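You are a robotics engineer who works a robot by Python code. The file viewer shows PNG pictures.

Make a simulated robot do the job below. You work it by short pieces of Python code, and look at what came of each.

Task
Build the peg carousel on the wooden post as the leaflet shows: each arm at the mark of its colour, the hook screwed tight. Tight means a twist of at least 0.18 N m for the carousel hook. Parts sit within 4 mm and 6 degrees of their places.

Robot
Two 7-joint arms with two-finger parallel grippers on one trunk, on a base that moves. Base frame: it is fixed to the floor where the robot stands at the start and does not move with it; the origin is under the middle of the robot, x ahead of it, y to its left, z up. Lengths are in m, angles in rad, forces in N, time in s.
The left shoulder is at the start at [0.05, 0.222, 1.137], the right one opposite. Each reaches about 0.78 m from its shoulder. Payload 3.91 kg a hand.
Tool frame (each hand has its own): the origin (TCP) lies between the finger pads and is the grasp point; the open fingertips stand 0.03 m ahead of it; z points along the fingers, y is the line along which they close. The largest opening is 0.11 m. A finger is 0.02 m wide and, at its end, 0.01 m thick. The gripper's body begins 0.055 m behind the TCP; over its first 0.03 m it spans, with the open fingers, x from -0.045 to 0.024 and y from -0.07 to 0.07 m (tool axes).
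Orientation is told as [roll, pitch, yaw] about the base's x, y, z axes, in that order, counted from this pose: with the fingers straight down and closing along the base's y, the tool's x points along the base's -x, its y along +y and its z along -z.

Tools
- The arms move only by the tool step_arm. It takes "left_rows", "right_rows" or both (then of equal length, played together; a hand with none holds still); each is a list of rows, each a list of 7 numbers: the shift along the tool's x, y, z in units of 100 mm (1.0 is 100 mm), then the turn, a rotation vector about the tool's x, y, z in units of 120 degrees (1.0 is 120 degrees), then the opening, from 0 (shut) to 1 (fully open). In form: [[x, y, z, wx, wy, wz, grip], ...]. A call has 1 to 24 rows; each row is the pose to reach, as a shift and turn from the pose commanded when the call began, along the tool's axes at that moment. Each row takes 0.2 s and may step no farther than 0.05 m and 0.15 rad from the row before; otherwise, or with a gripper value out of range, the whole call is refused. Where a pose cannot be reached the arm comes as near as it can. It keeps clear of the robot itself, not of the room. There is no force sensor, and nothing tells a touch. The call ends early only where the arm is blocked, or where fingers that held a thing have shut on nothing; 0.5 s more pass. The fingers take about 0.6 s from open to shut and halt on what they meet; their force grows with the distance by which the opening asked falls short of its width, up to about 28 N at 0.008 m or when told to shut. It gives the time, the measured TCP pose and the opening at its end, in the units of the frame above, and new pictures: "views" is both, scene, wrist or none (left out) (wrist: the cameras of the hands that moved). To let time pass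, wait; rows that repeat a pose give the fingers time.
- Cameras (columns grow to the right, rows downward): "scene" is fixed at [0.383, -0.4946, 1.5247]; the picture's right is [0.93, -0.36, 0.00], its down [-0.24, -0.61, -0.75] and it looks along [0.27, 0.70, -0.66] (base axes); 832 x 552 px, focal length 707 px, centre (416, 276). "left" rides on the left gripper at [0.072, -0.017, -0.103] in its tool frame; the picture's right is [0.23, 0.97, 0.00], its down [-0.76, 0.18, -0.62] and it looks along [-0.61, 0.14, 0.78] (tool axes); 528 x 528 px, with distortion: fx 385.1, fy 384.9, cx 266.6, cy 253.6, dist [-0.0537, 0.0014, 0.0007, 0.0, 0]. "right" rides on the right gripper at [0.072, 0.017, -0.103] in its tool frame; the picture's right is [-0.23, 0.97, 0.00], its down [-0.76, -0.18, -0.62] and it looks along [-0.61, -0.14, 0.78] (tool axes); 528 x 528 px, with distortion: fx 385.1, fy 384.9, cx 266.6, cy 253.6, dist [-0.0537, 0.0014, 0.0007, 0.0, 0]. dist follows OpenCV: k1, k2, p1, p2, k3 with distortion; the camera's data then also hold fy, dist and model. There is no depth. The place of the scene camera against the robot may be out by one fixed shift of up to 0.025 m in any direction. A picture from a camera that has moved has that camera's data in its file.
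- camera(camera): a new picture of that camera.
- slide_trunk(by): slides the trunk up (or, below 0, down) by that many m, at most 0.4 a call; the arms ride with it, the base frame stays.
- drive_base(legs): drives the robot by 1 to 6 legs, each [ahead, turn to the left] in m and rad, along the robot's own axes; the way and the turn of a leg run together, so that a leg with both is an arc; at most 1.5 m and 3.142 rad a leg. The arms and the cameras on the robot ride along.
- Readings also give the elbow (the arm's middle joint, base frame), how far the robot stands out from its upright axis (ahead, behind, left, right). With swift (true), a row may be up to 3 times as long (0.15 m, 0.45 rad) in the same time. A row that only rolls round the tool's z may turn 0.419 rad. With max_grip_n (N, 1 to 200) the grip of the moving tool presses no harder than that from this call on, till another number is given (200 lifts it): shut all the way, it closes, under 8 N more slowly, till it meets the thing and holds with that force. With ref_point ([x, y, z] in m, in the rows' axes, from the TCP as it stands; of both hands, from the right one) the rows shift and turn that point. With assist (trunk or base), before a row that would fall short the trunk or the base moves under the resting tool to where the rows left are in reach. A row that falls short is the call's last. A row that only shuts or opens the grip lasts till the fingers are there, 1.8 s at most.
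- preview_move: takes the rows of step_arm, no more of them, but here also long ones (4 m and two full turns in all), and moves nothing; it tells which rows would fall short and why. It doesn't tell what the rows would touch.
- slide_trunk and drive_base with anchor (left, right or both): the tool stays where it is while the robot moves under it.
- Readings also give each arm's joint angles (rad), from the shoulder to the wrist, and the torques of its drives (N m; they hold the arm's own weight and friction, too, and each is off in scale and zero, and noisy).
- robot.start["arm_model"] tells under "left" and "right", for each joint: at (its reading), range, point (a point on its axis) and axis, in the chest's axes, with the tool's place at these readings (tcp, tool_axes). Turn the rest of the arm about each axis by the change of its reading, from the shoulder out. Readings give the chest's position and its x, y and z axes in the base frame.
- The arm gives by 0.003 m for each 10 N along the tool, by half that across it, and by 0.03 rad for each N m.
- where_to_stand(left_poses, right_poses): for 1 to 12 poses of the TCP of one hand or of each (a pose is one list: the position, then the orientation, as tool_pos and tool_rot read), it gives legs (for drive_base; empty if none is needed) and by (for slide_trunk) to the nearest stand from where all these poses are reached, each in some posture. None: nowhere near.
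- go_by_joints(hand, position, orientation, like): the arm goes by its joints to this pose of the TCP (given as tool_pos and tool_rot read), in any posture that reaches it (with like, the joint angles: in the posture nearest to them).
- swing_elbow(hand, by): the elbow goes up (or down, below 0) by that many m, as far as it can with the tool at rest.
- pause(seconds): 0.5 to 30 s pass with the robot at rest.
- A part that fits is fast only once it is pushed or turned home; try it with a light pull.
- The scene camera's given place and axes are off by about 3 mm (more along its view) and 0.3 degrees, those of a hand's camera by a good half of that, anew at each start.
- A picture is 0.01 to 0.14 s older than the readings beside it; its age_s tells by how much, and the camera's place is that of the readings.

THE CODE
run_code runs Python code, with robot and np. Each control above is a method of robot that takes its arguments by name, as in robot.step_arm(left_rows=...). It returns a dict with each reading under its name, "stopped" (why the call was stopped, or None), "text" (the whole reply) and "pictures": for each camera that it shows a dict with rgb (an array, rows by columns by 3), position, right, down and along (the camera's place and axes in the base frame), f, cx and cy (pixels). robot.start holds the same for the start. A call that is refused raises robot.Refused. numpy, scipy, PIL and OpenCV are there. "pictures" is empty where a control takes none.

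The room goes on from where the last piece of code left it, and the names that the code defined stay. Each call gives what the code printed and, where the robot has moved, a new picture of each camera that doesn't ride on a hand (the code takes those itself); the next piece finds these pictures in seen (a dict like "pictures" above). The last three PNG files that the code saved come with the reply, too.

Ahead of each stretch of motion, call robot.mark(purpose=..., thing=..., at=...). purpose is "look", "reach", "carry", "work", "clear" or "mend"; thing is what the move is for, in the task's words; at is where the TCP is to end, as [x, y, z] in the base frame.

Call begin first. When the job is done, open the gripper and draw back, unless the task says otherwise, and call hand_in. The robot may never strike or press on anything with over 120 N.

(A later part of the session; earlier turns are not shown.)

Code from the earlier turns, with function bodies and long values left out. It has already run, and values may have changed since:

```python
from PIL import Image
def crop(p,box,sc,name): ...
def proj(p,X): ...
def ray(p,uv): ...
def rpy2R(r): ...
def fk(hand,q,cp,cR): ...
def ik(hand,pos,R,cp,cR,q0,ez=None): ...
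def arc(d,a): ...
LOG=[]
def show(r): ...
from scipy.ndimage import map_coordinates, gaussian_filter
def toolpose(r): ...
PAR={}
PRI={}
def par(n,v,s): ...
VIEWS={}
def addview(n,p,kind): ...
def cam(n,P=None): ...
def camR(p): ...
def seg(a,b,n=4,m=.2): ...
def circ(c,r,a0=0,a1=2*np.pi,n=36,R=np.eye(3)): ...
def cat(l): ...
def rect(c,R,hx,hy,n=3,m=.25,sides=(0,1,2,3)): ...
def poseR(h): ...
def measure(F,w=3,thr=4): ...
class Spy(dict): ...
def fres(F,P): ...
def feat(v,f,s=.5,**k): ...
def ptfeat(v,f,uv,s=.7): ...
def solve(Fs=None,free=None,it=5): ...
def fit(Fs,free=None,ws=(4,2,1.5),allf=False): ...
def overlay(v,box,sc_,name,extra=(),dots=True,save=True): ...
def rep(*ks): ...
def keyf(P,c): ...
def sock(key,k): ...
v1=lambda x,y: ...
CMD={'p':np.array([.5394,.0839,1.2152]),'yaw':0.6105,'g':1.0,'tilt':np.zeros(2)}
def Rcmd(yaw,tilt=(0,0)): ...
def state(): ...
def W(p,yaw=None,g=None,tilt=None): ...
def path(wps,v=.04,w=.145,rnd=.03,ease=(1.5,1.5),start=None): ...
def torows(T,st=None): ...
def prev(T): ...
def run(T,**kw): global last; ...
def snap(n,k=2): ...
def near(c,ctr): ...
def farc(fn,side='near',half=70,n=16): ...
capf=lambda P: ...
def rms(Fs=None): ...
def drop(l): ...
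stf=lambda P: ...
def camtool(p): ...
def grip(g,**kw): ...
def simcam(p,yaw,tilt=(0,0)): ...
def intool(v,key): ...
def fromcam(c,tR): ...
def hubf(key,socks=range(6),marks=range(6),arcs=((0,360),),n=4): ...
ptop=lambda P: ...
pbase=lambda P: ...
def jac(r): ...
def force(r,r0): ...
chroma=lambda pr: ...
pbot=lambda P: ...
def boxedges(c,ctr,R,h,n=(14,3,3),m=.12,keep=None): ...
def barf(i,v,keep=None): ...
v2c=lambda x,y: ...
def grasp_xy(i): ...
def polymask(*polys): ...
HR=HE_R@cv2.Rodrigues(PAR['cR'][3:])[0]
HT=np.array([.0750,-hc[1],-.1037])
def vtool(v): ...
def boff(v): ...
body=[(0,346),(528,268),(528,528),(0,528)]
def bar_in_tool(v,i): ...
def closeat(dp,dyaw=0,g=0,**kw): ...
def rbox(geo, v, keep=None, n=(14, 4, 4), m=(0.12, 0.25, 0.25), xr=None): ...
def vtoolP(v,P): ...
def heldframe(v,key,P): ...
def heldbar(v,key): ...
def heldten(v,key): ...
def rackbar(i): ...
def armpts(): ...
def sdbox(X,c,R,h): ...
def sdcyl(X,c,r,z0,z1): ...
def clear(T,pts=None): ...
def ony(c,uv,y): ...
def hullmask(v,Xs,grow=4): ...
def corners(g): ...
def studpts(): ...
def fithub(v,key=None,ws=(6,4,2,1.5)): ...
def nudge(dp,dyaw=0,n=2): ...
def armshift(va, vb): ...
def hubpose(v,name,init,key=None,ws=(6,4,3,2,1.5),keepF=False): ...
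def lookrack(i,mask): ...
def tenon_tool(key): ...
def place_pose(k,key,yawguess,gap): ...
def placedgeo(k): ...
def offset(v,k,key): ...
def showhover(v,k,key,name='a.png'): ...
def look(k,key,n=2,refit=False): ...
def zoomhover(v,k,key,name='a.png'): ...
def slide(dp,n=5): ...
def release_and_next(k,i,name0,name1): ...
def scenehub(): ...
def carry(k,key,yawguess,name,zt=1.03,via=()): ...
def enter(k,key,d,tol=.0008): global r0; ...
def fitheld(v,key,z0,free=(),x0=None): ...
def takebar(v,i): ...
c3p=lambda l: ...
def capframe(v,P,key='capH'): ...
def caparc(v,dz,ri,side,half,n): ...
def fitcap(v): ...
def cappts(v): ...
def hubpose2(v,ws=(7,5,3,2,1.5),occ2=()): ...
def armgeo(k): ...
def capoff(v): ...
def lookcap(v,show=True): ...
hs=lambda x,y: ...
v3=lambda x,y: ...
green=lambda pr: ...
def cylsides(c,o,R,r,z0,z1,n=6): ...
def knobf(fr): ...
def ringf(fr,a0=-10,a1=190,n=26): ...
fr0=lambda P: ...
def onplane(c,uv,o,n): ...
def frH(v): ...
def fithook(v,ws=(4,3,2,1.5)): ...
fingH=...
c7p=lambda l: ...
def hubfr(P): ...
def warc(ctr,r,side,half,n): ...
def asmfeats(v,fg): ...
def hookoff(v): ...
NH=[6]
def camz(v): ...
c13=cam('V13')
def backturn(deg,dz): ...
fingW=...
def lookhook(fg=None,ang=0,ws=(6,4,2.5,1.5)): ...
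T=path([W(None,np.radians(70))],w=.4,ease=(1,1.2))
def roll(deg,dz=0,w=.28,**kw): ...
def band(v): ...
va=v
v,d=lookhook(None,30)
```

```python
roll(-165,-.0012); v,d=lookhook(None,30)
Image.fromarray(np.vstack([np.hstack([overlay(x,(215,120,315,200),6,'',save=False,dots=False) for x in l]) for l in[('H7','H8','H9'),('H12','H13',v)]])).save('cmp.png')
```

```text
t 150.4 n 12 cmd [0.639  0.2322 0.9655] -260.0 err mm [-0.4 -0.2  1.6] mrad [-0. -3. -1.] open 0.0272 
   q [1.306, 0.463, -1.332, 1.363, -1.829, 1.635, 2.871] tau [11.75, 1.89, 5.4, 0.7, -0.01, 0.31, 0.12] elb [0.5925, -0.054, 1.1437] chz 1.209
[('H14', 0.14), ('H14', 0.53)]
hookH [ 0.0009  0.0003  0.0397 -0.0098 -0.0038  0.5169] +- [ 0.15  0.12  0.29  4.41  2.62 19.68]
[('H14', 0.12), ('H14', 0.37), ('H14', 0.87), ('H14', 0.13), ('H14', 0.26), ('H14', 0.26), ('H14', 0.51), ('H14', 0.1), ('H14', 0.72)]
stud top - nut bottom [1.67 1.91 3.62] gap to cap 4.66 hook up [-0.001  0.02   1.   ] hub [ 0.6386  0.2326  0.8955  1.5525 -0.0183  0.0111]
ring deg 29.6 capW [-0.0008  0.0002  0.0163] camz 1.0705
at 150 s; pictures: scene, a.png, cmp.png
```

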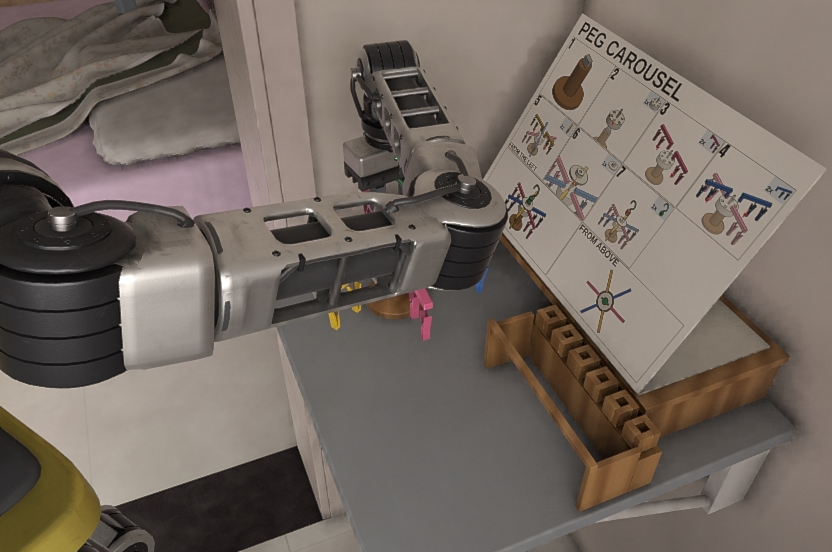

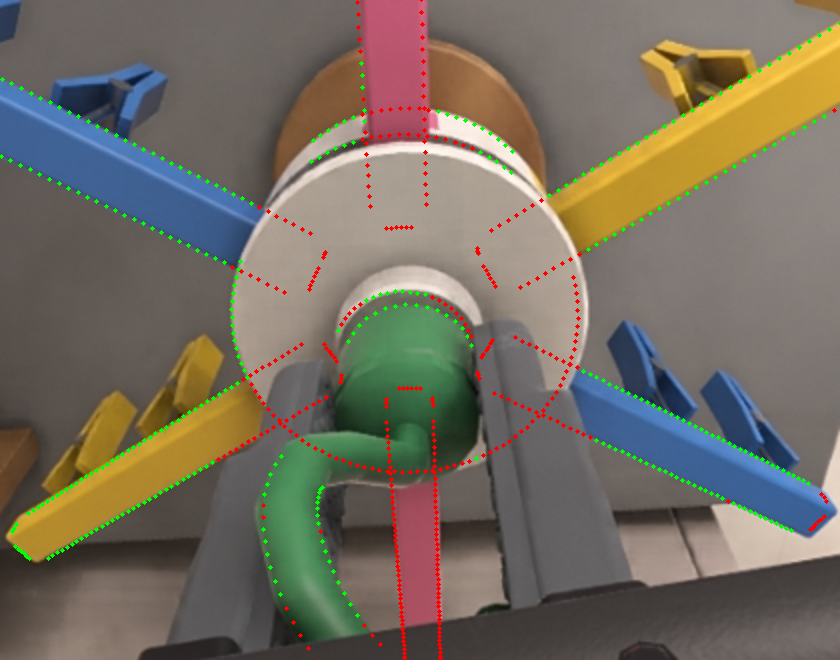

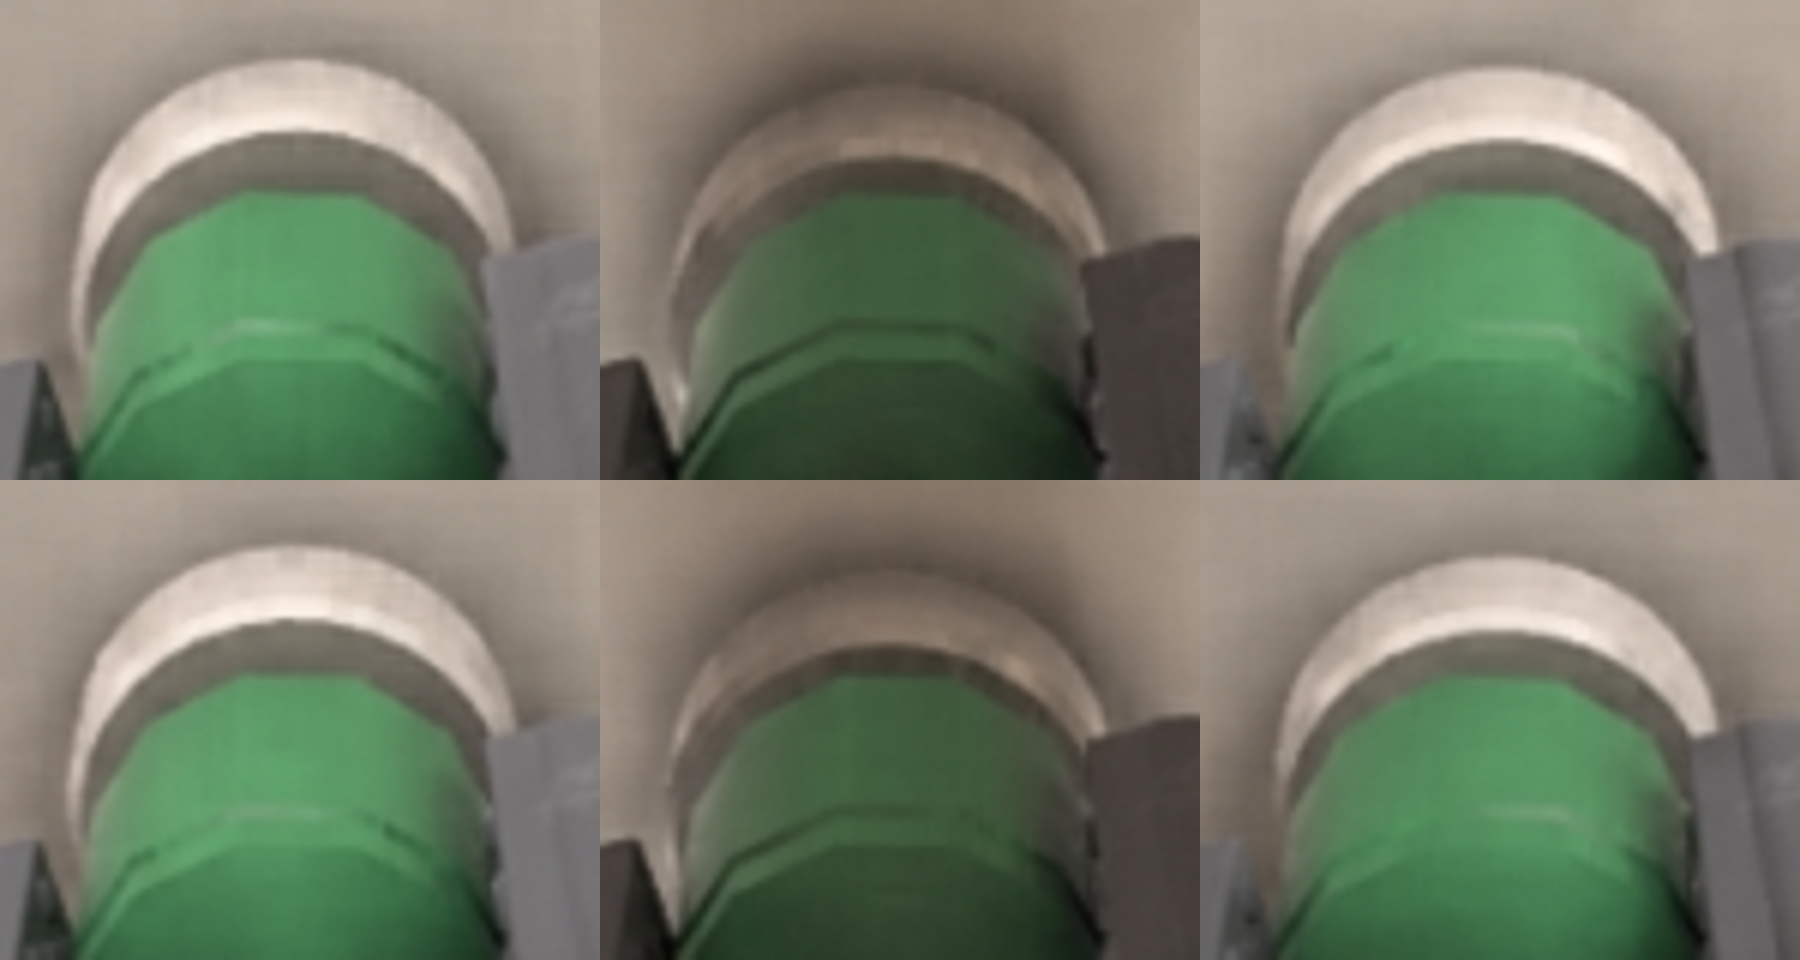

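```python
def quick(ang):
    v='H%d'%NH[0]; NH[0]+=1; snap(v,2); PAR['hookH'][5]=np.radians(ang)-.02; PRI['hookH'][0][5]=np.radians(ang); Fh=fithook(v); drop(Fh); return v
def band(v):
    g=VIEWS[v][0]['rgb'][138:162,262:267].astype(float).mean(1); from scipy.ndimage import zoom
    y=np.arange(0,23,.05); G=np.stack([map_coordinates(g[:,i],[y],order=3,mode='nearest') for i in range(3)],1)
    ch=(2*G[:,1]-G[:,0]-G[:,2])/G.sum(1); i2=np.argmax(ch[20:]-ch[:-20])+10; L=G[:i2-25,1]; i1=np.argmin(L[20:]-L[:-20])+10
    return round(y[i2]-y[i1],2),round(138+y[i2],1)
print([(x,band(x)) for x in('H7','H8','H9','H10','H11','H12','H13','H14')])
backturn(240,.0017); v=quick(-30); print(band(v)); a=overlay(v,(120,60,420,330),2,'',save=False)
assert abs(PAR['hookH'][1])<.0015 and abs(PAR['hookH'][0]-.001)<.0015
grip(0); roll(-240,-.0012,w=.32); v=quick(-30); print(band(v))
Image.fromarray(np.hstack([a,overlay(v,(120,60,420,330),2,'',save=False)])).save('a.png')
```

```text
[('H7', (np.float64(9.85), np.float64(151.3))), ('H8', (np.float64(5.75), np.float64(151.4))), ('H9', (np.float64(8.7), np.float64(151.4))), ('H10', (np.float64(5.1), np.float64(149.7))), ('H11', (np.float64(8.75), np.float64(151.2))), ('H12', (np.float64(9.3), np.float64(151.9))), ('H13', (np.float64(4.75), np.float64(151.6))), ('H14', (np.float64(7.3), np.float64(151.8)))]
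t 153.7 n 14 cmd [0.639  0.2322 0.9672] -20.0 err mm [ 1.5 -0.2 -0.9] mrad [-4. -3.  1.] open 0.0634 
   q [1.426, 0.476, -1.518, 1.36, -1.695, 1.534, -1.304] tau [14.6, -0.37, 6.68, 0.21, 0.14, -0.01, 0.11] elb [0.5972, -0.0517, 1.1718] chz 1.209
[('H15', 0.47), ('H15', 0.17)]
hookH [ 0.0025  0.0004  0.0398 -0.0015 -0.0007 -0.5181] +- [ 0.15  0.15  0.28  4.21  4.19 11.15]
(np.float64(6.2), np.float64(148.6))
t 156.6 n 1 cmd [0.639  0.2322 0.9672] -20.0 err mm [ 1.6 -0.2 -0.8] mrad [-6. -1. -2.] open 0.0271 
   q [1.426, 0.476, -1.517, 1.358, -1.696, 1.534, -1.3] tau [13.77, 0.95, 6.55, 0.36, 0.04, -0.12, 0.07] elb [0.5981, -0.0528, 1.1704] chz 1.209
t 160.0 n 15 cmd [0.639  0.2322 0.966 ] -260.0 err mm [0.4 0.4 0.3] mrad [-1.  2. -5.] open 0.0275 
   q [1.307, 0.464, -1.33, 1.361, -1.824, 1.635, 2.871] tau [12.3, 0.78, 5.63, 0.72, -0.25, 0.15, 0.12] elb [0.5908, -0.0512, 1.1419] chz 1.2092
[('H16', 0.32), ('H16', 0.23)]
hookH [ 0.0021  0.0004  0.0398  0.0017 -0.0232 -0.5089] +- [0.15 0.12 0.28 3.51 3.98 8.96]
(np.float64(6.6), np.float64(148.8))
at 160 s; pictures: scene, a.png
```

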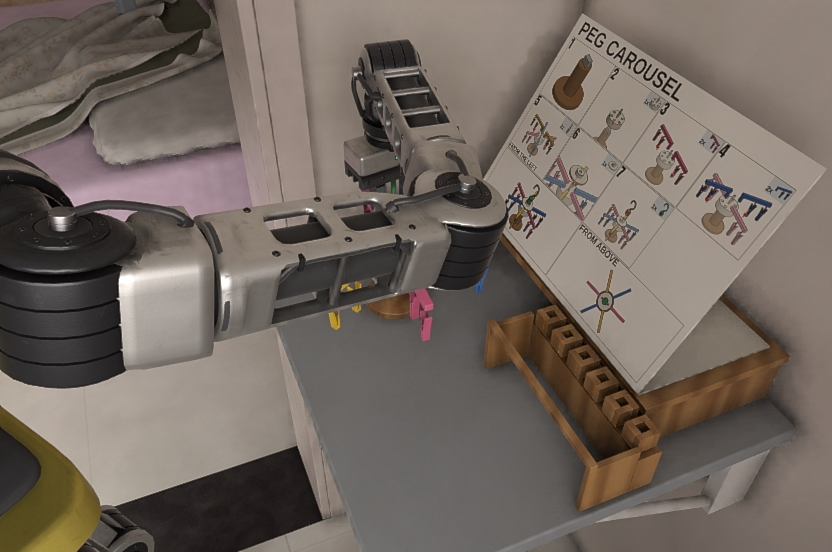

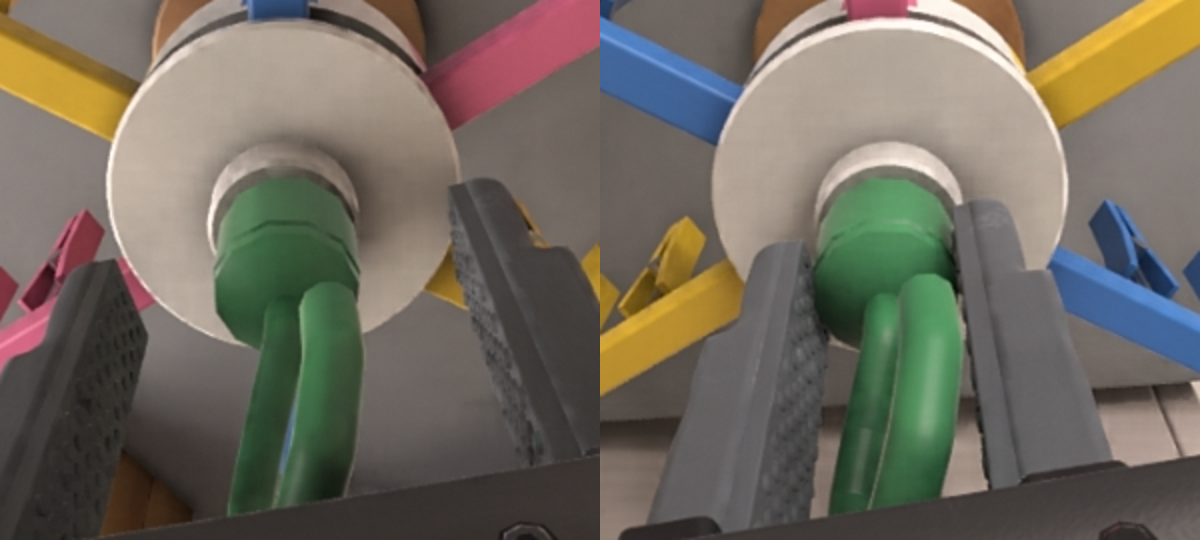

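```python
backturn(330,0); v=quick(0); print(band(v)); a=overlay(v,(120,60,420,330),2,'',save=False)
assert abs(PAR['hookH'][1])<.0015 and abs(PAR['hookH'][0]-.001)<.0015
grip(0); roll(-210,-.0015,w=.32); v=quick(0); print(band(v)); b=overlay(v,(120,60,420,330),2,'',save=False)
if abs(PAR['hookH'][5])<.08 and last['right_joint torques'][6]<.2:
    roll(-120,w=.28); v=quick(0); print(band(v))
Image.fromarray(np.hstack([a,b,overlay(v,(120,60,420,330),2,'',save=False)])).save('a.png')
```

```text
t 164.0 n 17 cmd [0.639  0.2322 0.966 ] 70.0 err mm [ 1.4 -0.2 -0.1] mrad [3. 2. 2.] open 0.0637 
   q [1.445, 0.482, -1.557, 1.361, -1.667, 1.499, -2.875] tau [13.35, 0.3, 6.17, 0.2, 0.04, -0.03, 0.07] elb [0.5976, -0.0512, 1.1725] chz 1.2092
[('H17', 0.32), ('H17', 0.22)]
hookH [ 0.0011  0.0009  0.0398  0.0027 -0.024  -0.0109] +- [0.15 0.13 0.28 2.1  4.92 8.62]
(np.float64(7.35), np.float64(150.9))
t 167.1 n 1 cmd [0.639  0.2322 0.966 ] 70.0 err mm [-0.7 -1.2 -1.6] mrad [3. 2. 2.] open 0.0277 
   q [1.445, 0.483, -1.557, 1.367, -1.669, 1.499, -2.871] tau [13.85, 0.47, 6.56, 0.38, 0.07, 0.02, 0.04] elb [0.5976, -0.0512, 1.1725] chz 1.2092
t 170.2 n 13 cmd [0.639  0.2322 0.9645] -140.0 err mm [ 0.7 -0.5  0.5] mrad [-4. -2. -4.] open 0.0277 
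   q [1.367, 0.473, -1.436, 1.36, -1.758, 1.573, 0.789] tau [13.52, 1.57, 6.51, 0.37, 0.01, -0.01, 0.0] elb [0.595, -0.0521, 1.1589] chz 1.2101
[('H18', 0.42), ('H18', 0.5)]
hookH [ 0.0006 -0.0004  0.0398 -0.0034 -0.0377 -0.08  ] +- [ 0.16  0.13  0.29  2.75  7.15 12.22]
(np.float64(2.6), np.float64(153.1))
at 170 s; pictures: scene, a.png
```

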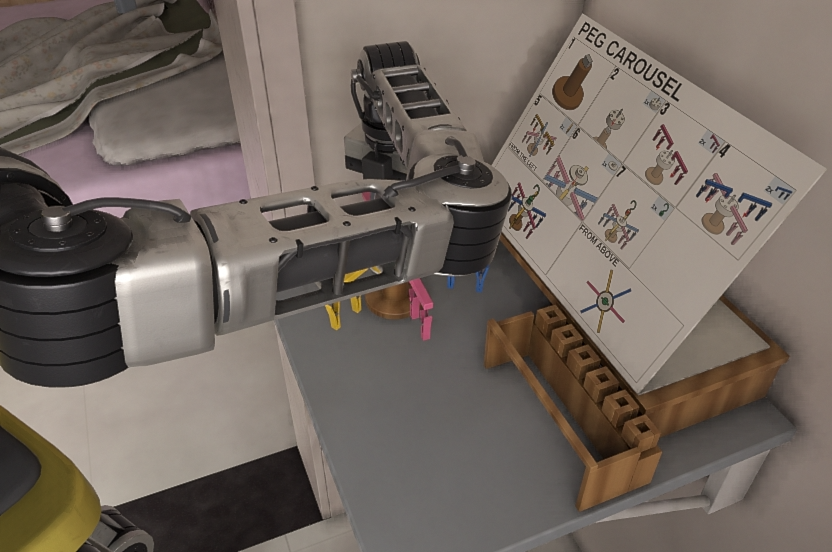

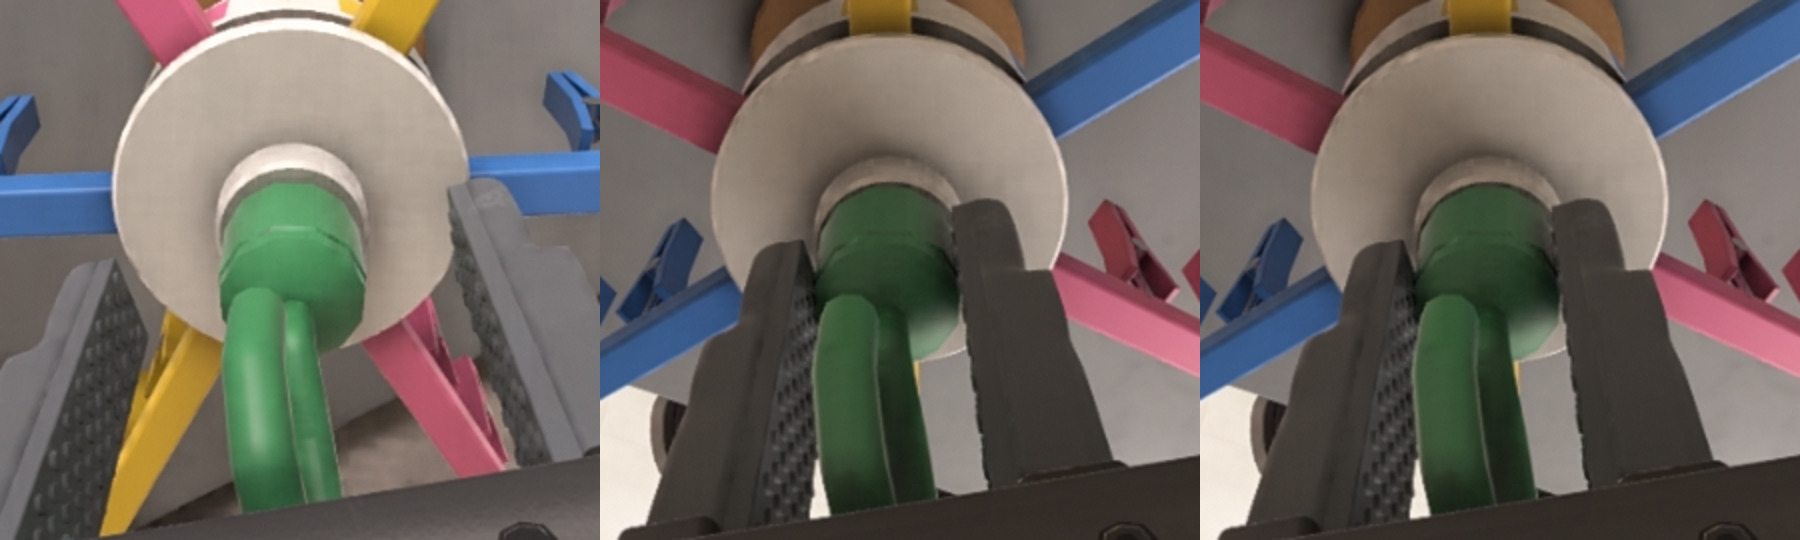

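```python
roll(-120,w=.25); v=quick(0); print(band(v)); overlay(v,(120,60,420,330),2,'a.png')
print([robot.camera(camera='scene').get('right_joint torques') for i in range(3)])
```

```text
t 173.0 n 10 cmd [0.639  0.2322 0.9645] -260.0 err mm [ 1.  -0.8  0.1] mrad [ 0.  4. -3.] open 0.0277 
   q [1.3, 0.463, -1.332, 1.358, -1.827, 1.63, 2.864] tau [15.02, 0.47, 7.07, 1.4, 0.02, -0.08, 0.03] elb [0.5909, -0.0538, 1.1386] chz 1.2099
[('H19', 0.35), ('H19', 0.26)]
hookH [ 0.0004  0.0001  0.0398 -0.0074 -0.0258 -0.0271] +- [ 0.16  0.14  0.28  2.31  5.59 10.35]
(np.float64(5.5), np.float64(153.0))
[None, None, None]
at 173 s; pictures: scene, a.png
```

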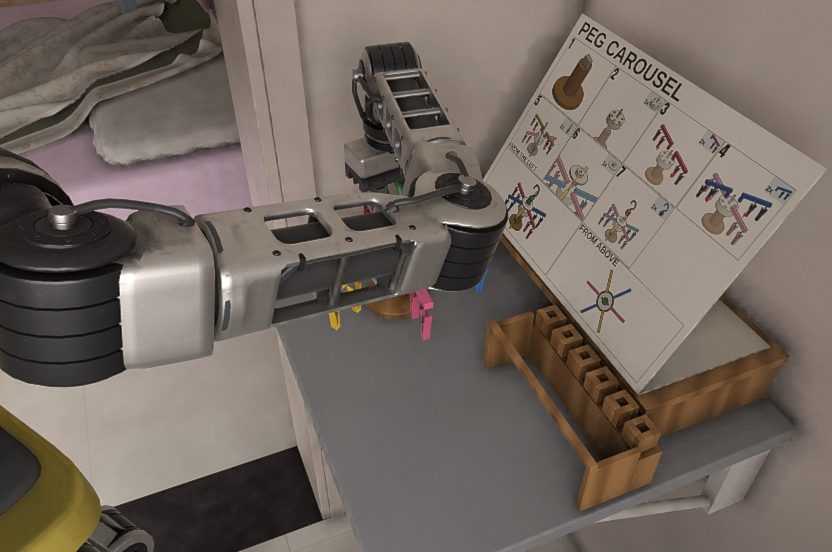

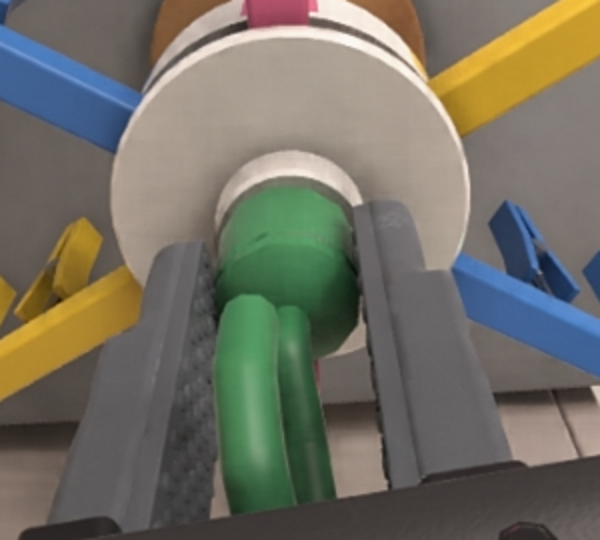

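```python
backturn(210,0); v=quick(-30); print(band(v)); a=overlay(v,(120,60,420,330),2,'',save=False)
assert abs(PAR['hookH'][1])<.0015 and abs(PAR['hookH'][0]-.001)<.002
grip(0)
for i in range(3):
    roll(-70,-.0008 if i==0 else 0,w=.25); v=quick(-30); print(band(v))
    if PAR['hookH'][5]>np.radians(-25) or last['right_joint torques'][6]>.17 or last['right_opening']>.0280: break
Image.fromarray(np.hstack([a,overlay(v,(120,60,420,330),2,'',save=False)])).save('a.png')
```

```text
t 176.7 n 12 cmd [0.639  0.2322 0.9645] -50.0 err mm [-0.3 -0.2  0.1] mrad [-2. -3. -1.] open 0.0636 
   q [1.408, 0.478, -1.504, 1.361, -1.714, 1.534, -0.778] tau [13.71, 0.62, 6.44, 0.37, 0.02, -0.15, 0.03] elb [0.5943, -0.0511, 1.1662] chz 1.2099
[('H20', 0.14), ('H20', 0.26)]
hookH [ 0.0019  0.0002  0.0399  0.0036  0.0037 -0.5002] +- [ 0.15  0.12  0.28  4.59  5.05 12.48]
(np.float64(2.65), np.float64(149.4))
t 179.8 n 1 cmd [0.639  0.2322 0.9645] -50.0 err mm [ 0.4  0.2 -0.7] mrad [-3. -3. -1.] open 0.0278 
   q [1.408, 0.478, -1.504, 1.363, -1.712, 1.536, -0.777] tau [14.26, -0.18, 6.25, -0.01, 0.1, -0.01, 0.06] elb [0.5943, -0.0511, 1.1662] chz 1.2099
t 181.6 n 7 cmd [0.639  0.2322 0.9637] -120.0 err mm [ 0.3  0.1 -0.2] mrad [-2.  2. -5.] open 0.0273 
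   q [1.374, 0.473, -1.449, 1.358, -1.745, 1.567, 0.438] tau [12.68, 0.01, 6.04, 0.61, -0.09, 0.02, 0.09] elb [0.5968, -0.0513, 1.1592] chz 1.21
[('H21', 0.39), ('H21', 0.32)]
hookH [ 0.0019  0.      0.0399  0.0147 -0.0075 -0.4941] +- [ 0.16  0.13  0.28  4.46  5.31 11.73]
(np.float64(1.8), np.float64(149.8))
t 183.3 n 7 cmd [0.639  0.2322 0.9637] -190.0 err mm [-0.4 -1.5 -0.2] mrad [ 5.  2. -2.] open 0.0273 
   q [1.33, 0.476, -1.379, 1.367, -1.794, 1.597, 1.653] tau [12.81, 2.49, 5.72, 0.01, -0.27, 0.32, 0.15] elb [0.5909, -0.0534, 1.1468] chz 1.2099
[('H22', 0.37), ('H22', 0.29)]
hookH [ 0.0014 -0.0004  0.0397  0.0205 -0.025  -0.499 ] +- [ 0.15  0.13  0.28  4.29  4.67 11.59]
(np.float64(3.85), np.float64(151.4))
t 185.0 n 7 cmd [0.639  0.2322 0.9637] -260.0 err mm [-0.3 -1.2 -0.5] mrad [ 2.  1. -3.] open 0.0273 
   q [1.3, 0.466, -1.328, 1.361, -1.829, 1.632, 2.868] tau [12.34, 0.66, 5.56, 0.72, -0.16, 0.1, 0.22] elb [0.588, -0.0539, 1.1408] chz 1.2097
[('H23', 0.44), ('H23', 0.43)]
hookH [ 0.0011  0.0003  0.0396  0.0138 -0.0372 -0.4706] +- [0.15 0.13 0.28 3.45 3.95 9.32]
(np.float64(5.6), np.float64(151.4))
at 185 s; pictures: scene, a.png
```

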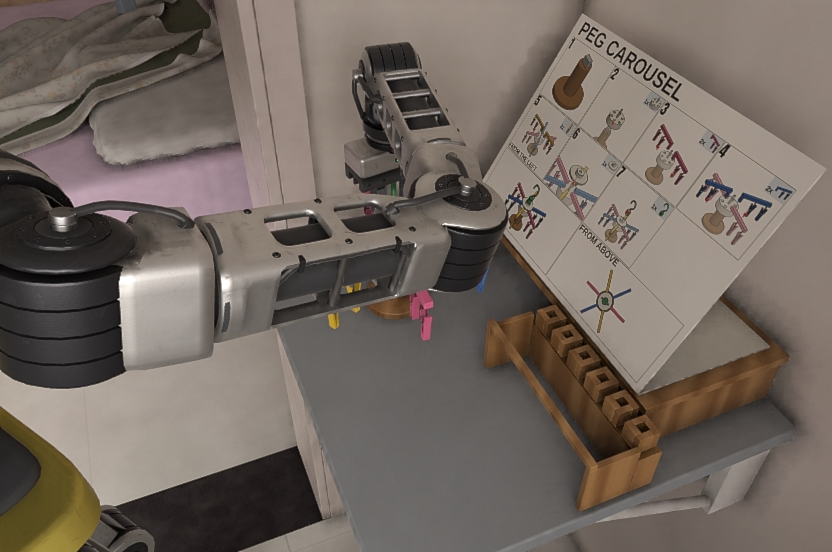

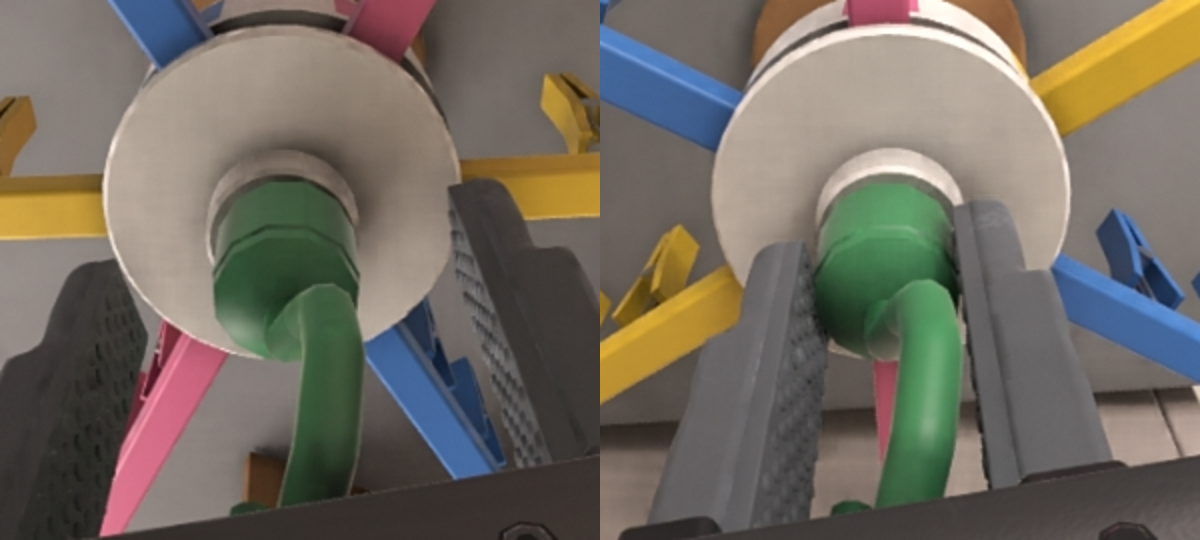

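```python
t7=np.array([r['right_joint torques'][6] for s,r in LOG[:-2]]); print('idle',t7.mean(),t7.std())
backturn(180,0); v=quick(-28); print(band(v)); a=overlay(v,(120,60,420,330),2,'',save=False)
assert abs(PAR['hookH'][1])<.0015 and abs(PAR['hookH'][0]-.001)<.002
grip(0,max_grip_n=16); v=quick(-28); vg=v
for i in range(2):
    roll(-20,-.0005 if i==0 else 0,w=.14); v=quick(-28)
    if PAR['hookH'][5]>np.radians(-23) or last['right_joint torques'][6]>.33 or last['right_opening']>.0280: break
Image.fromarray(np.hstack([overlay(vg,(60,0,480,330),2,'',save=False),overlay(v,(60,0,480,330),2,'',save=False)])).save('a.png')
```

```text
idle 0.06988888888888889 0.04188594154087302
t 187.8 n 10 cmd [0.639  0.2322 0.9637] -80.0 err mm [ 1.8 -0.5 -1.5] mrad [-0. -3.  4.] open 0.0634 
   q [1.398, 0.48, -1.487, 1.363, -1.726, 1.541, -0.262] tau [14.46, 1.1, 6.3, 0.37, 0.07, -0.11, 0.1] elb [0.5946, -0.0531, 1.1642] chz 1.2097
[('H24', 0.31), ('H24', 0.22)]
hookH [ 0.0016 -0.0009  0.0398  0.0186 -0.0144 -0.4808] +- [0.15 0.14 0.28 3.6  4.19 9.63]
(np.float64(1.8), np.float64(150.5))
t 189.8 n 1 cmd [0.639  0.2322 0.9637] -80.0 err mm [ 1.5 -0.5 -1.3] mrad [ 2. -5.  2.] open 0.0273 
   q [1.398, 0.48, -1.487, 1.365, -1.726, 1.543, -0.257] tau [14.08, 0.79, 6.33, 0.61, -0.01, -0.13, 0.1] elb [0.5946, -0.0531, 1.1642] chz 1.2097
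[('H25', 0.44), ('H25', 0.47)]
hookH [ 0.0016  0.0002  0.0398  0.001  -0.014  -0.5113] +- [ 0.16  0.14  0.29  5.62  6.81 14.06]
t 190.9 n 4 cmd [0.639  0.2322 0.9632] -100.0 err mm [ 0.7 -1.1 -0.4] mrad [ 2. -0.  6.] open 0.0272 
   q [1.388, 0.48, -1.47, 1.365, -1.735, 1.552, 0.086] tau [13.3, 0.69, 7.26, 0.66, -0.1, -0.05, 0.26] elb [0.5984, -0.0556, 1.1615] chz 1.2097
[('H26', 0.48), ('H26', 0.26)]
hookH [ 0.0018 -0.0003  0.0398  0.0201 -0.0315 -0.4758] +- [ 0.16  0.16  0.3   3.94  4.3  10.6 ]
t 192.4 n 4 cmd [0.639  0.2322 0.9632] -120.0 err mm [ 0.6 -0.4 -0. ] mrad [3. 3. 2.] open 0.0268 
   q [1.375, 0.476, -1.452, 1.36, -1.742, 1.562, 0.433] tau [15.46, 0.54, 6.99, 0.53, -0.02, -0.09, 0.23] elb [0.5942, -0.0551, 1.1582] chz 1.2097
[('H27', 0.33), ('H27', 0.43)]
hookH [ 0.0011  0.0001  0.0399  0.0038 -0.037  -0.5419] +- [ 0.18  0.16  0.3  18.01 14.18 61.51]
at 192 s; pictures: scene, a.png
```

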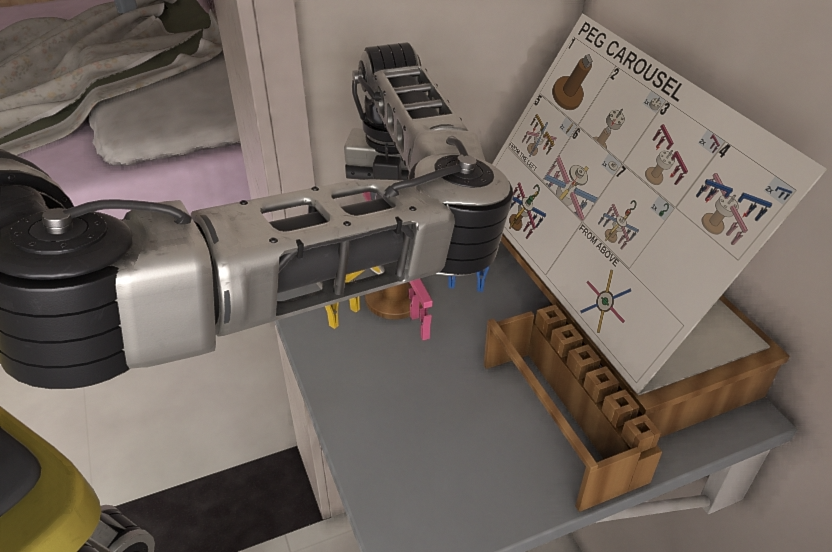

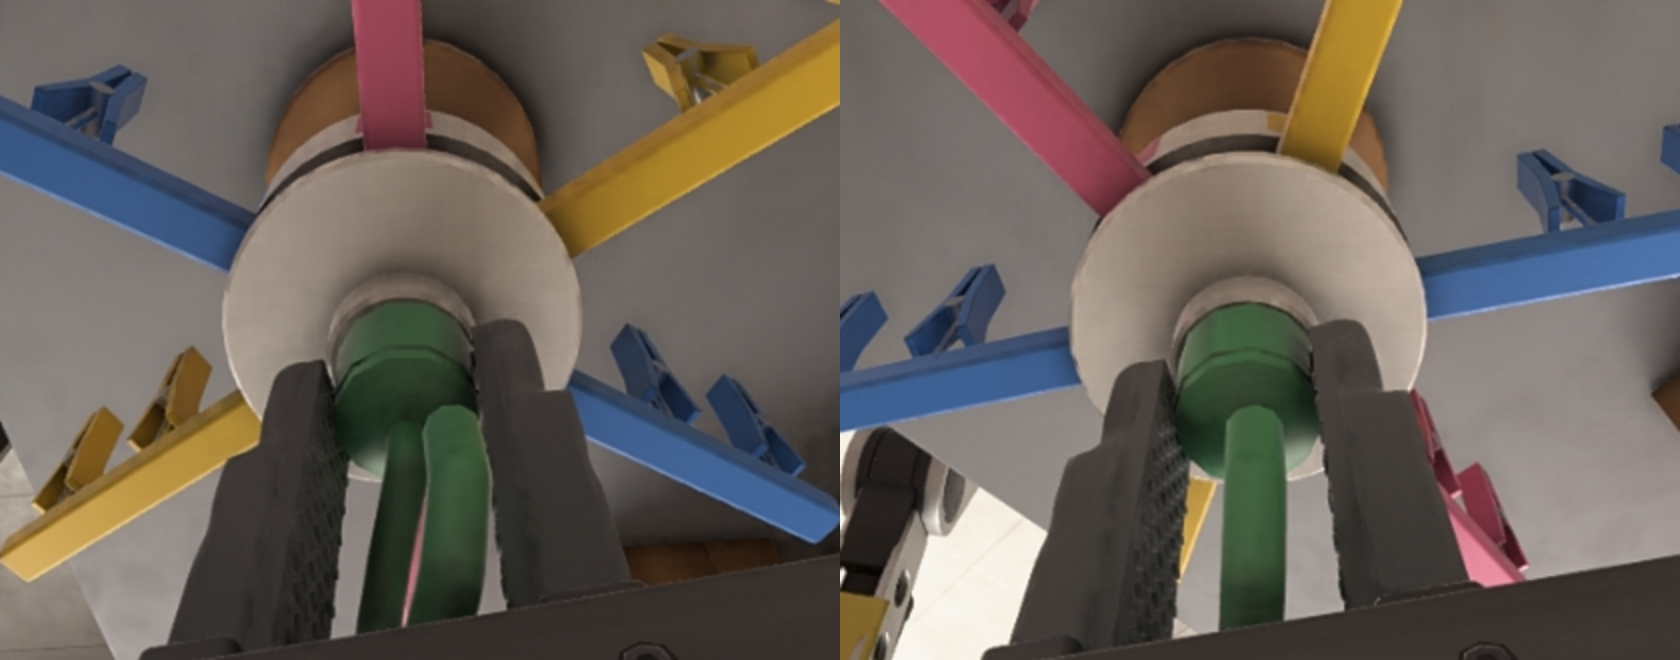

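```python
def ringang(v):
    # angle of the loop in the hand, by the best cover of green
    im=VIEWS[v][0]['rgb'].astype(float); G=green(im)[...,0]; c=cam(v); p,R=vtool(v); best=[]
    for a in np.arange(-45,46,.5):
        PAR['hookH'][3:]=[0,-.02,np.radians(a)]; X=ringf(frH(v),130,195,12)(PAR,c)[0]; A,B=X[:12],X[12:]
        s=0
        for t,wt in[(.1,1),(.3,1),(.5,1),(.7,1),(.9,1)]:
            uv=proj(c,A+(B-A)*t)-.5; s+=wt*np.clip(map_coordinates(G,[uv[:,1],uv[:,0]],order=1),0,60).sum()
        best.append(s)
    best=np.array(best); k=np.where(best>best.max()*.985)[0]; return -45+k.min()*.5,-45+k.max()*.5
print([(x,ringang(x)) for x in('H25','H26','H27')])
vs=[v]
for i in range(2):
    roll(-20,-.0005 if i==0 else 0,w=.14,max_grip_n=200); v='H%d'%NH[0]; NH[0]+=1; snap(v,2); vs.append(v); ra=ringang(v); print(ra)
    if ra[1]>-5 or last['right_joint torques'][6]>.33: break
Image.fromarray(np.hstack([overlay(x,(130,0,400,330),2,'',save=False) for x in vs])).save('a.png')
```

```text
[('H25', (np.float64(-33.5), np.float64(-32.5))), ('H26', (np.float64(-32.0), np.float64(-25.5))), ('H27', (np.float64(-18.5), np.float64(-16.0)))]
t 193.5 n 4 cmd [0.639  0.2322 0.9627] -140.0 err mm [ 0.6 -0.3  0.5] mrad [ 2.  4. 14.] open 0.0263 
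   q [1.365, 0.475, -1.435, 1.36, -1.754, 1.571, 0.77] tau [15.2, 0.74, 7.21, 0.24, -0.04, 0.11, 0.54] elb [0.5943, -0.0507, 1.1542] chz 1.2097
(np.float64(-18.5), np.float64(-16.0))
at 193 s; pictures: scene, a.png
```

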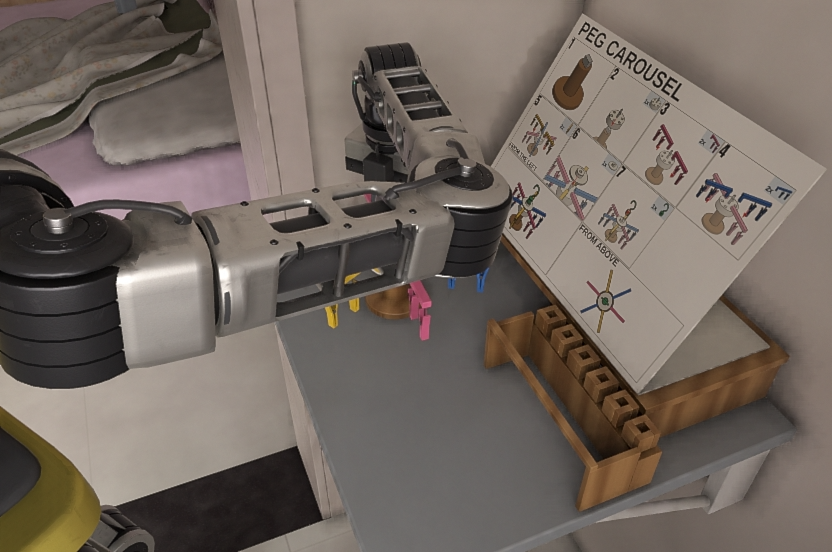

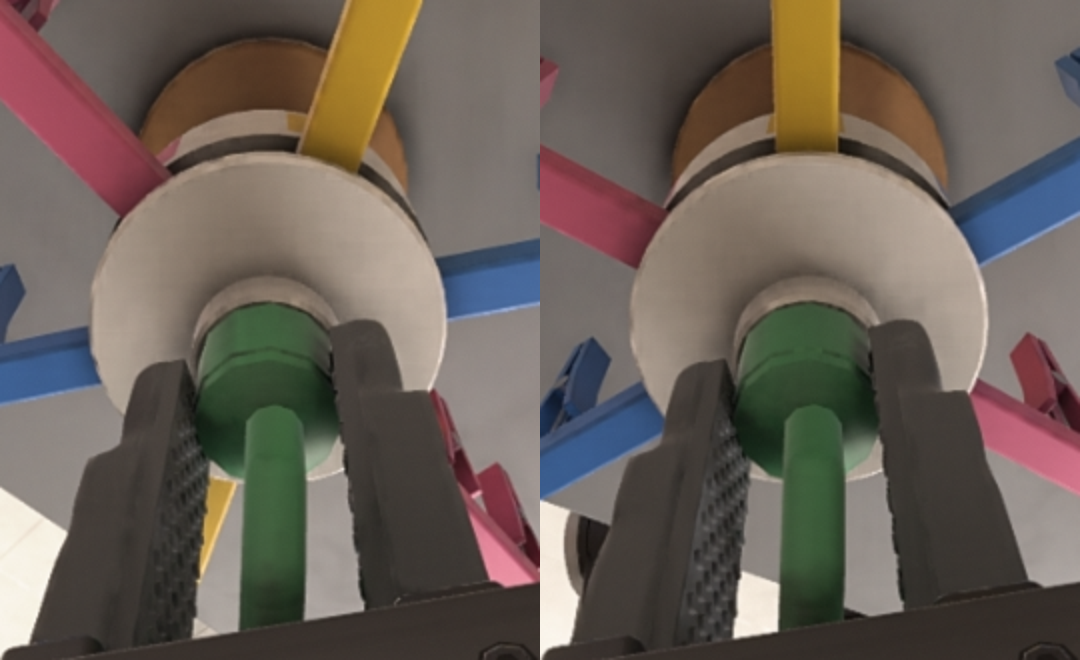

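```python
def asmpose(v,fg,yaw0):
    PAR['hc'][:]=[.6379,.2308,.8985,yaw0,0,0]; PRI['hc']=(PAR['hc'].copy(),np.array([.002,.002,.002,.05,.01,.01]))
    ring=ringf(frH(v),-30,230,30)(PAR,cam(v))[0]
    for k in range(6): par('arm%d'%k,[0,0,.0003,.01,0],[.0005,.0003,.0003,.02,.006])
    Fs=asmfeats(v,list(fg)+hullmask(v,[ring],8)); fit(Fs[:6],free=['hc'],ws=(8,6,4)); fit(Fs,free=['hc','capW']+['arm%d'%k for k in range(6)],ws=(5,4,2.5,1.5,1.5)); rms([F for F in Fs if F['ok'].any()]); rep('hc','capW',*['arm%d'%k for k in range(6)])
    print('hub yaw',np.degrees(PAR['hc'][3]),'key',np.degrees(PAR['post'][3])); overlay(v,(0,0,528,340),2.2,'a.png'); drop(Fs)
PAR['hookH'][5]=np.radians(-17); asmpose(v,fingH,1.54)
```

```text
[('H28', 0.13), ('H28', 0.27), ('H28', 0.13), ('H28', 0.14), ('H28', 0.5), ('H28', 0.02), ('H28', 0.02), ('H28', 0.13), ('H28', 0.81)]
hc [ 0.6371  0.2304  0.8982  1.537  -0.001   0.0054] +- [0.05 0.07 0.15 2.68 3.4  2.61]
capW [-0.0003 -0.0002  0.0163] +- [0.1  0.11 0.01]
arm0 [-0.     -0.0002  0.0001  0.0078  0.0043] +- [0.5  0.14 0.27 8.93 3.89]
arm1 [ 0.     -0.0002  0.0001  0.0043  0.003 ] +- [0.45 0.16 0.28 6.3  3.34]
arm2 [0.     0.     0.0003 0.01   0.    ] +- [ 0.5  0.3  0.3 20.   6. ]
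arm3 [0.0002 0.0002 0.0002 0.0088 0.0008] +- [0.44 0.16 0.28 6.18 3.33]
arm4 [-0.     -0.0001  0.0002  0.0174 -0.0028] +- [0.5  0.14 0.27 8.88 3.91]
arm5 [-0.     -0.0002  0.0004 -0.0097 -0.0012] +- [ 0.5   0.17  0.29 18.36  4.54]
hub yaw 88.06362537803264 key 91.45783960716571
at 193 s; pictures: a.png
```

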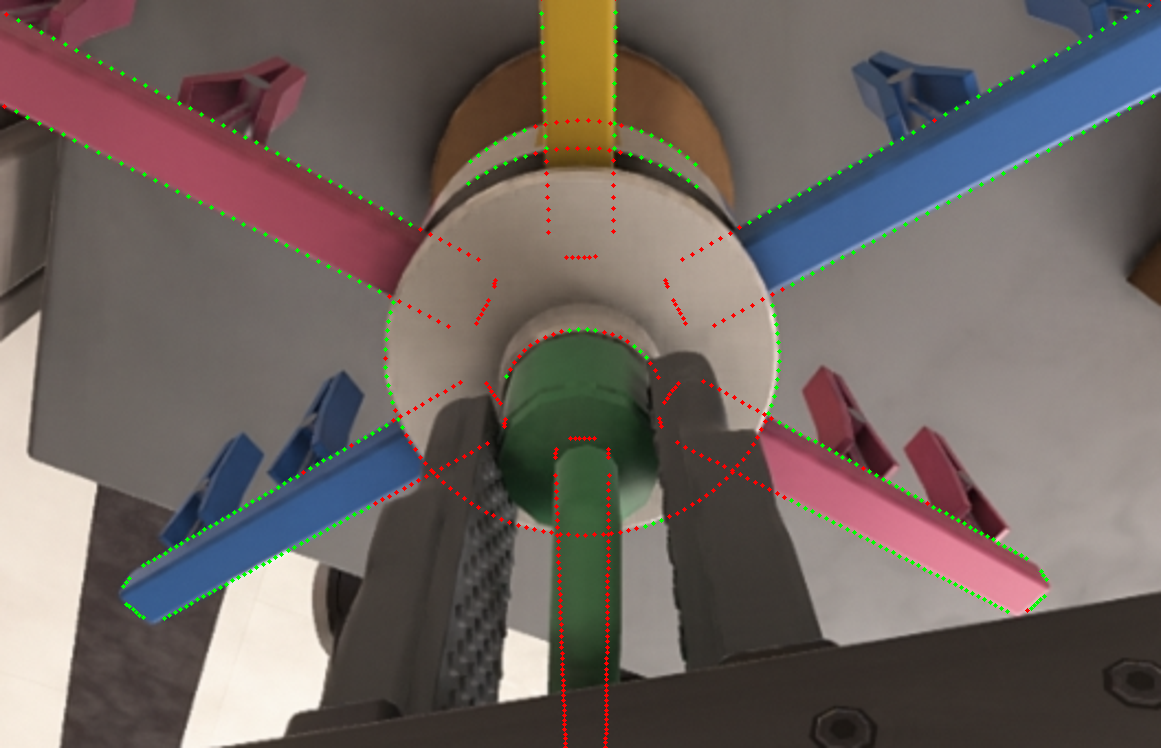

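```python
k=state(); k[3]+=np.radians(4.0); k1=k.copy(); k1[3]-=np.radians(1.5); run(np.array([k1,k])); v='H%d'%NH[0]; NH[0]+=1; snap(v,2); print(ringang(v)); PAR['hookH'][5]=np.radians(-17); asmpose(v,fingH,1.592)
if abs(PAR['hc'][3]-1.596)<.02:
    robot.mark(purpose='clear',thing='hook',at=[.63,-.10,1.02])
    grip(.6); p=CMD['p'].copy(); run(path([W(np.r_[p[:2],1.085])],v=.035,ease=(2,1)))
    vf='H%d'%NH[0]; NH[0]+=1; snap(vf,3); crop(VIEWS[vf][0],(0,0,528,340),2.4,'b.png')
```

```text
t 194.7 n 2 cmd [0.639  0.2322 0.9627] -136.0 err mm [ 0.7 -0.4  0.4] mrad [1. 1. 1.] open 0.0263 
   q [1.368, 0.473, -1.44, 1.36, -1.754, 1.571, 0.716] tau [12.83, 1.47, 6.49, 0.19, -0.34, -0.27, -0.04] elb [0.5937, -0.0537, 1.1572] chz 1.2098
(np.float64(-18.5), np.float64(-15.5))
[('H29', 0.13), ('H29', 0.26), ('H29', 0.13), ('H29', 0.13), ('H29', 0.38), ('H29', 0.12), ('H29', 0.02), ('H29', 0.13), ('H29', 0.9)]
hc [ 0.6378  0.23    0.8983  1.5949 -0.0016  0.0022] +- [0.05 0.07 0.14 2.68 3.38 2.69]
capW [-0.0002 -0.0002  0.0163] +- [0.1  0.11 0.01]
arm0 [-0.     -0.0002  0.0001  0.008   0.0044] +- [0.5  0.14 0.27 8.9  3.88]
arm1 [ 0.0004 -0.0002  0.0001  0.0078  0.0024] +- [0.45 0.16 0.28 6.29 3.37]
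arm2 [0.     0.     0.0003 0.01   0.    ] +- [ 0.5  0.3  0.3 20.   6. ]
arm3 [0.0001 0.0003 0.0002 0.0089 0.0007] +- [0.44 0.16 0.27 6.19 3.33]
arm4 [-0.     -0.0001  0.0002  0.0178 -0.0031] +- [0.5  0.14 0.27 8.88 3.91]
arm5 [-0.     -0.0002  0.0004 -0.0096 -0.0009] +- [ 0.5   0.18  0.29 18.33  4.67]
hub yaw 91.37936004797143 key 91.45783960716571
t 195.5 n 1 cmd [0.639  0.2322 0.9627] -136.0 err mm [ 0.8 -0.  -0.9] mrad [1. 1. 1.] open 0.0661 
   q [1.367, 0.475, -1.44, 1.36, -1.754, 1.569, 0.714] tau [13.69, 1.2, 5.75, 1.05, 0.07, -0.11, 0.04] elb [0.5976, -0.0526, 1.155] chz 1.2097
t 197.0 n 5 cmd [0.639  0.2322 1.085 ] -136.0 err mm [ 0.5 -1.5  0.3] mrad [1. 1. 1.] open 0.0661 
   q [1.567, 0.464, -1.344, 1.356, -1.621, 1.791, 0.728] tau [14.04, 0.0, 6.58, 0.45, 0.07, -0.01, 0.06] elb [0.5974, -0.0469, 1.2138] chz 1.2097
at 197 s; pictures: scene, a.png, b.png
```

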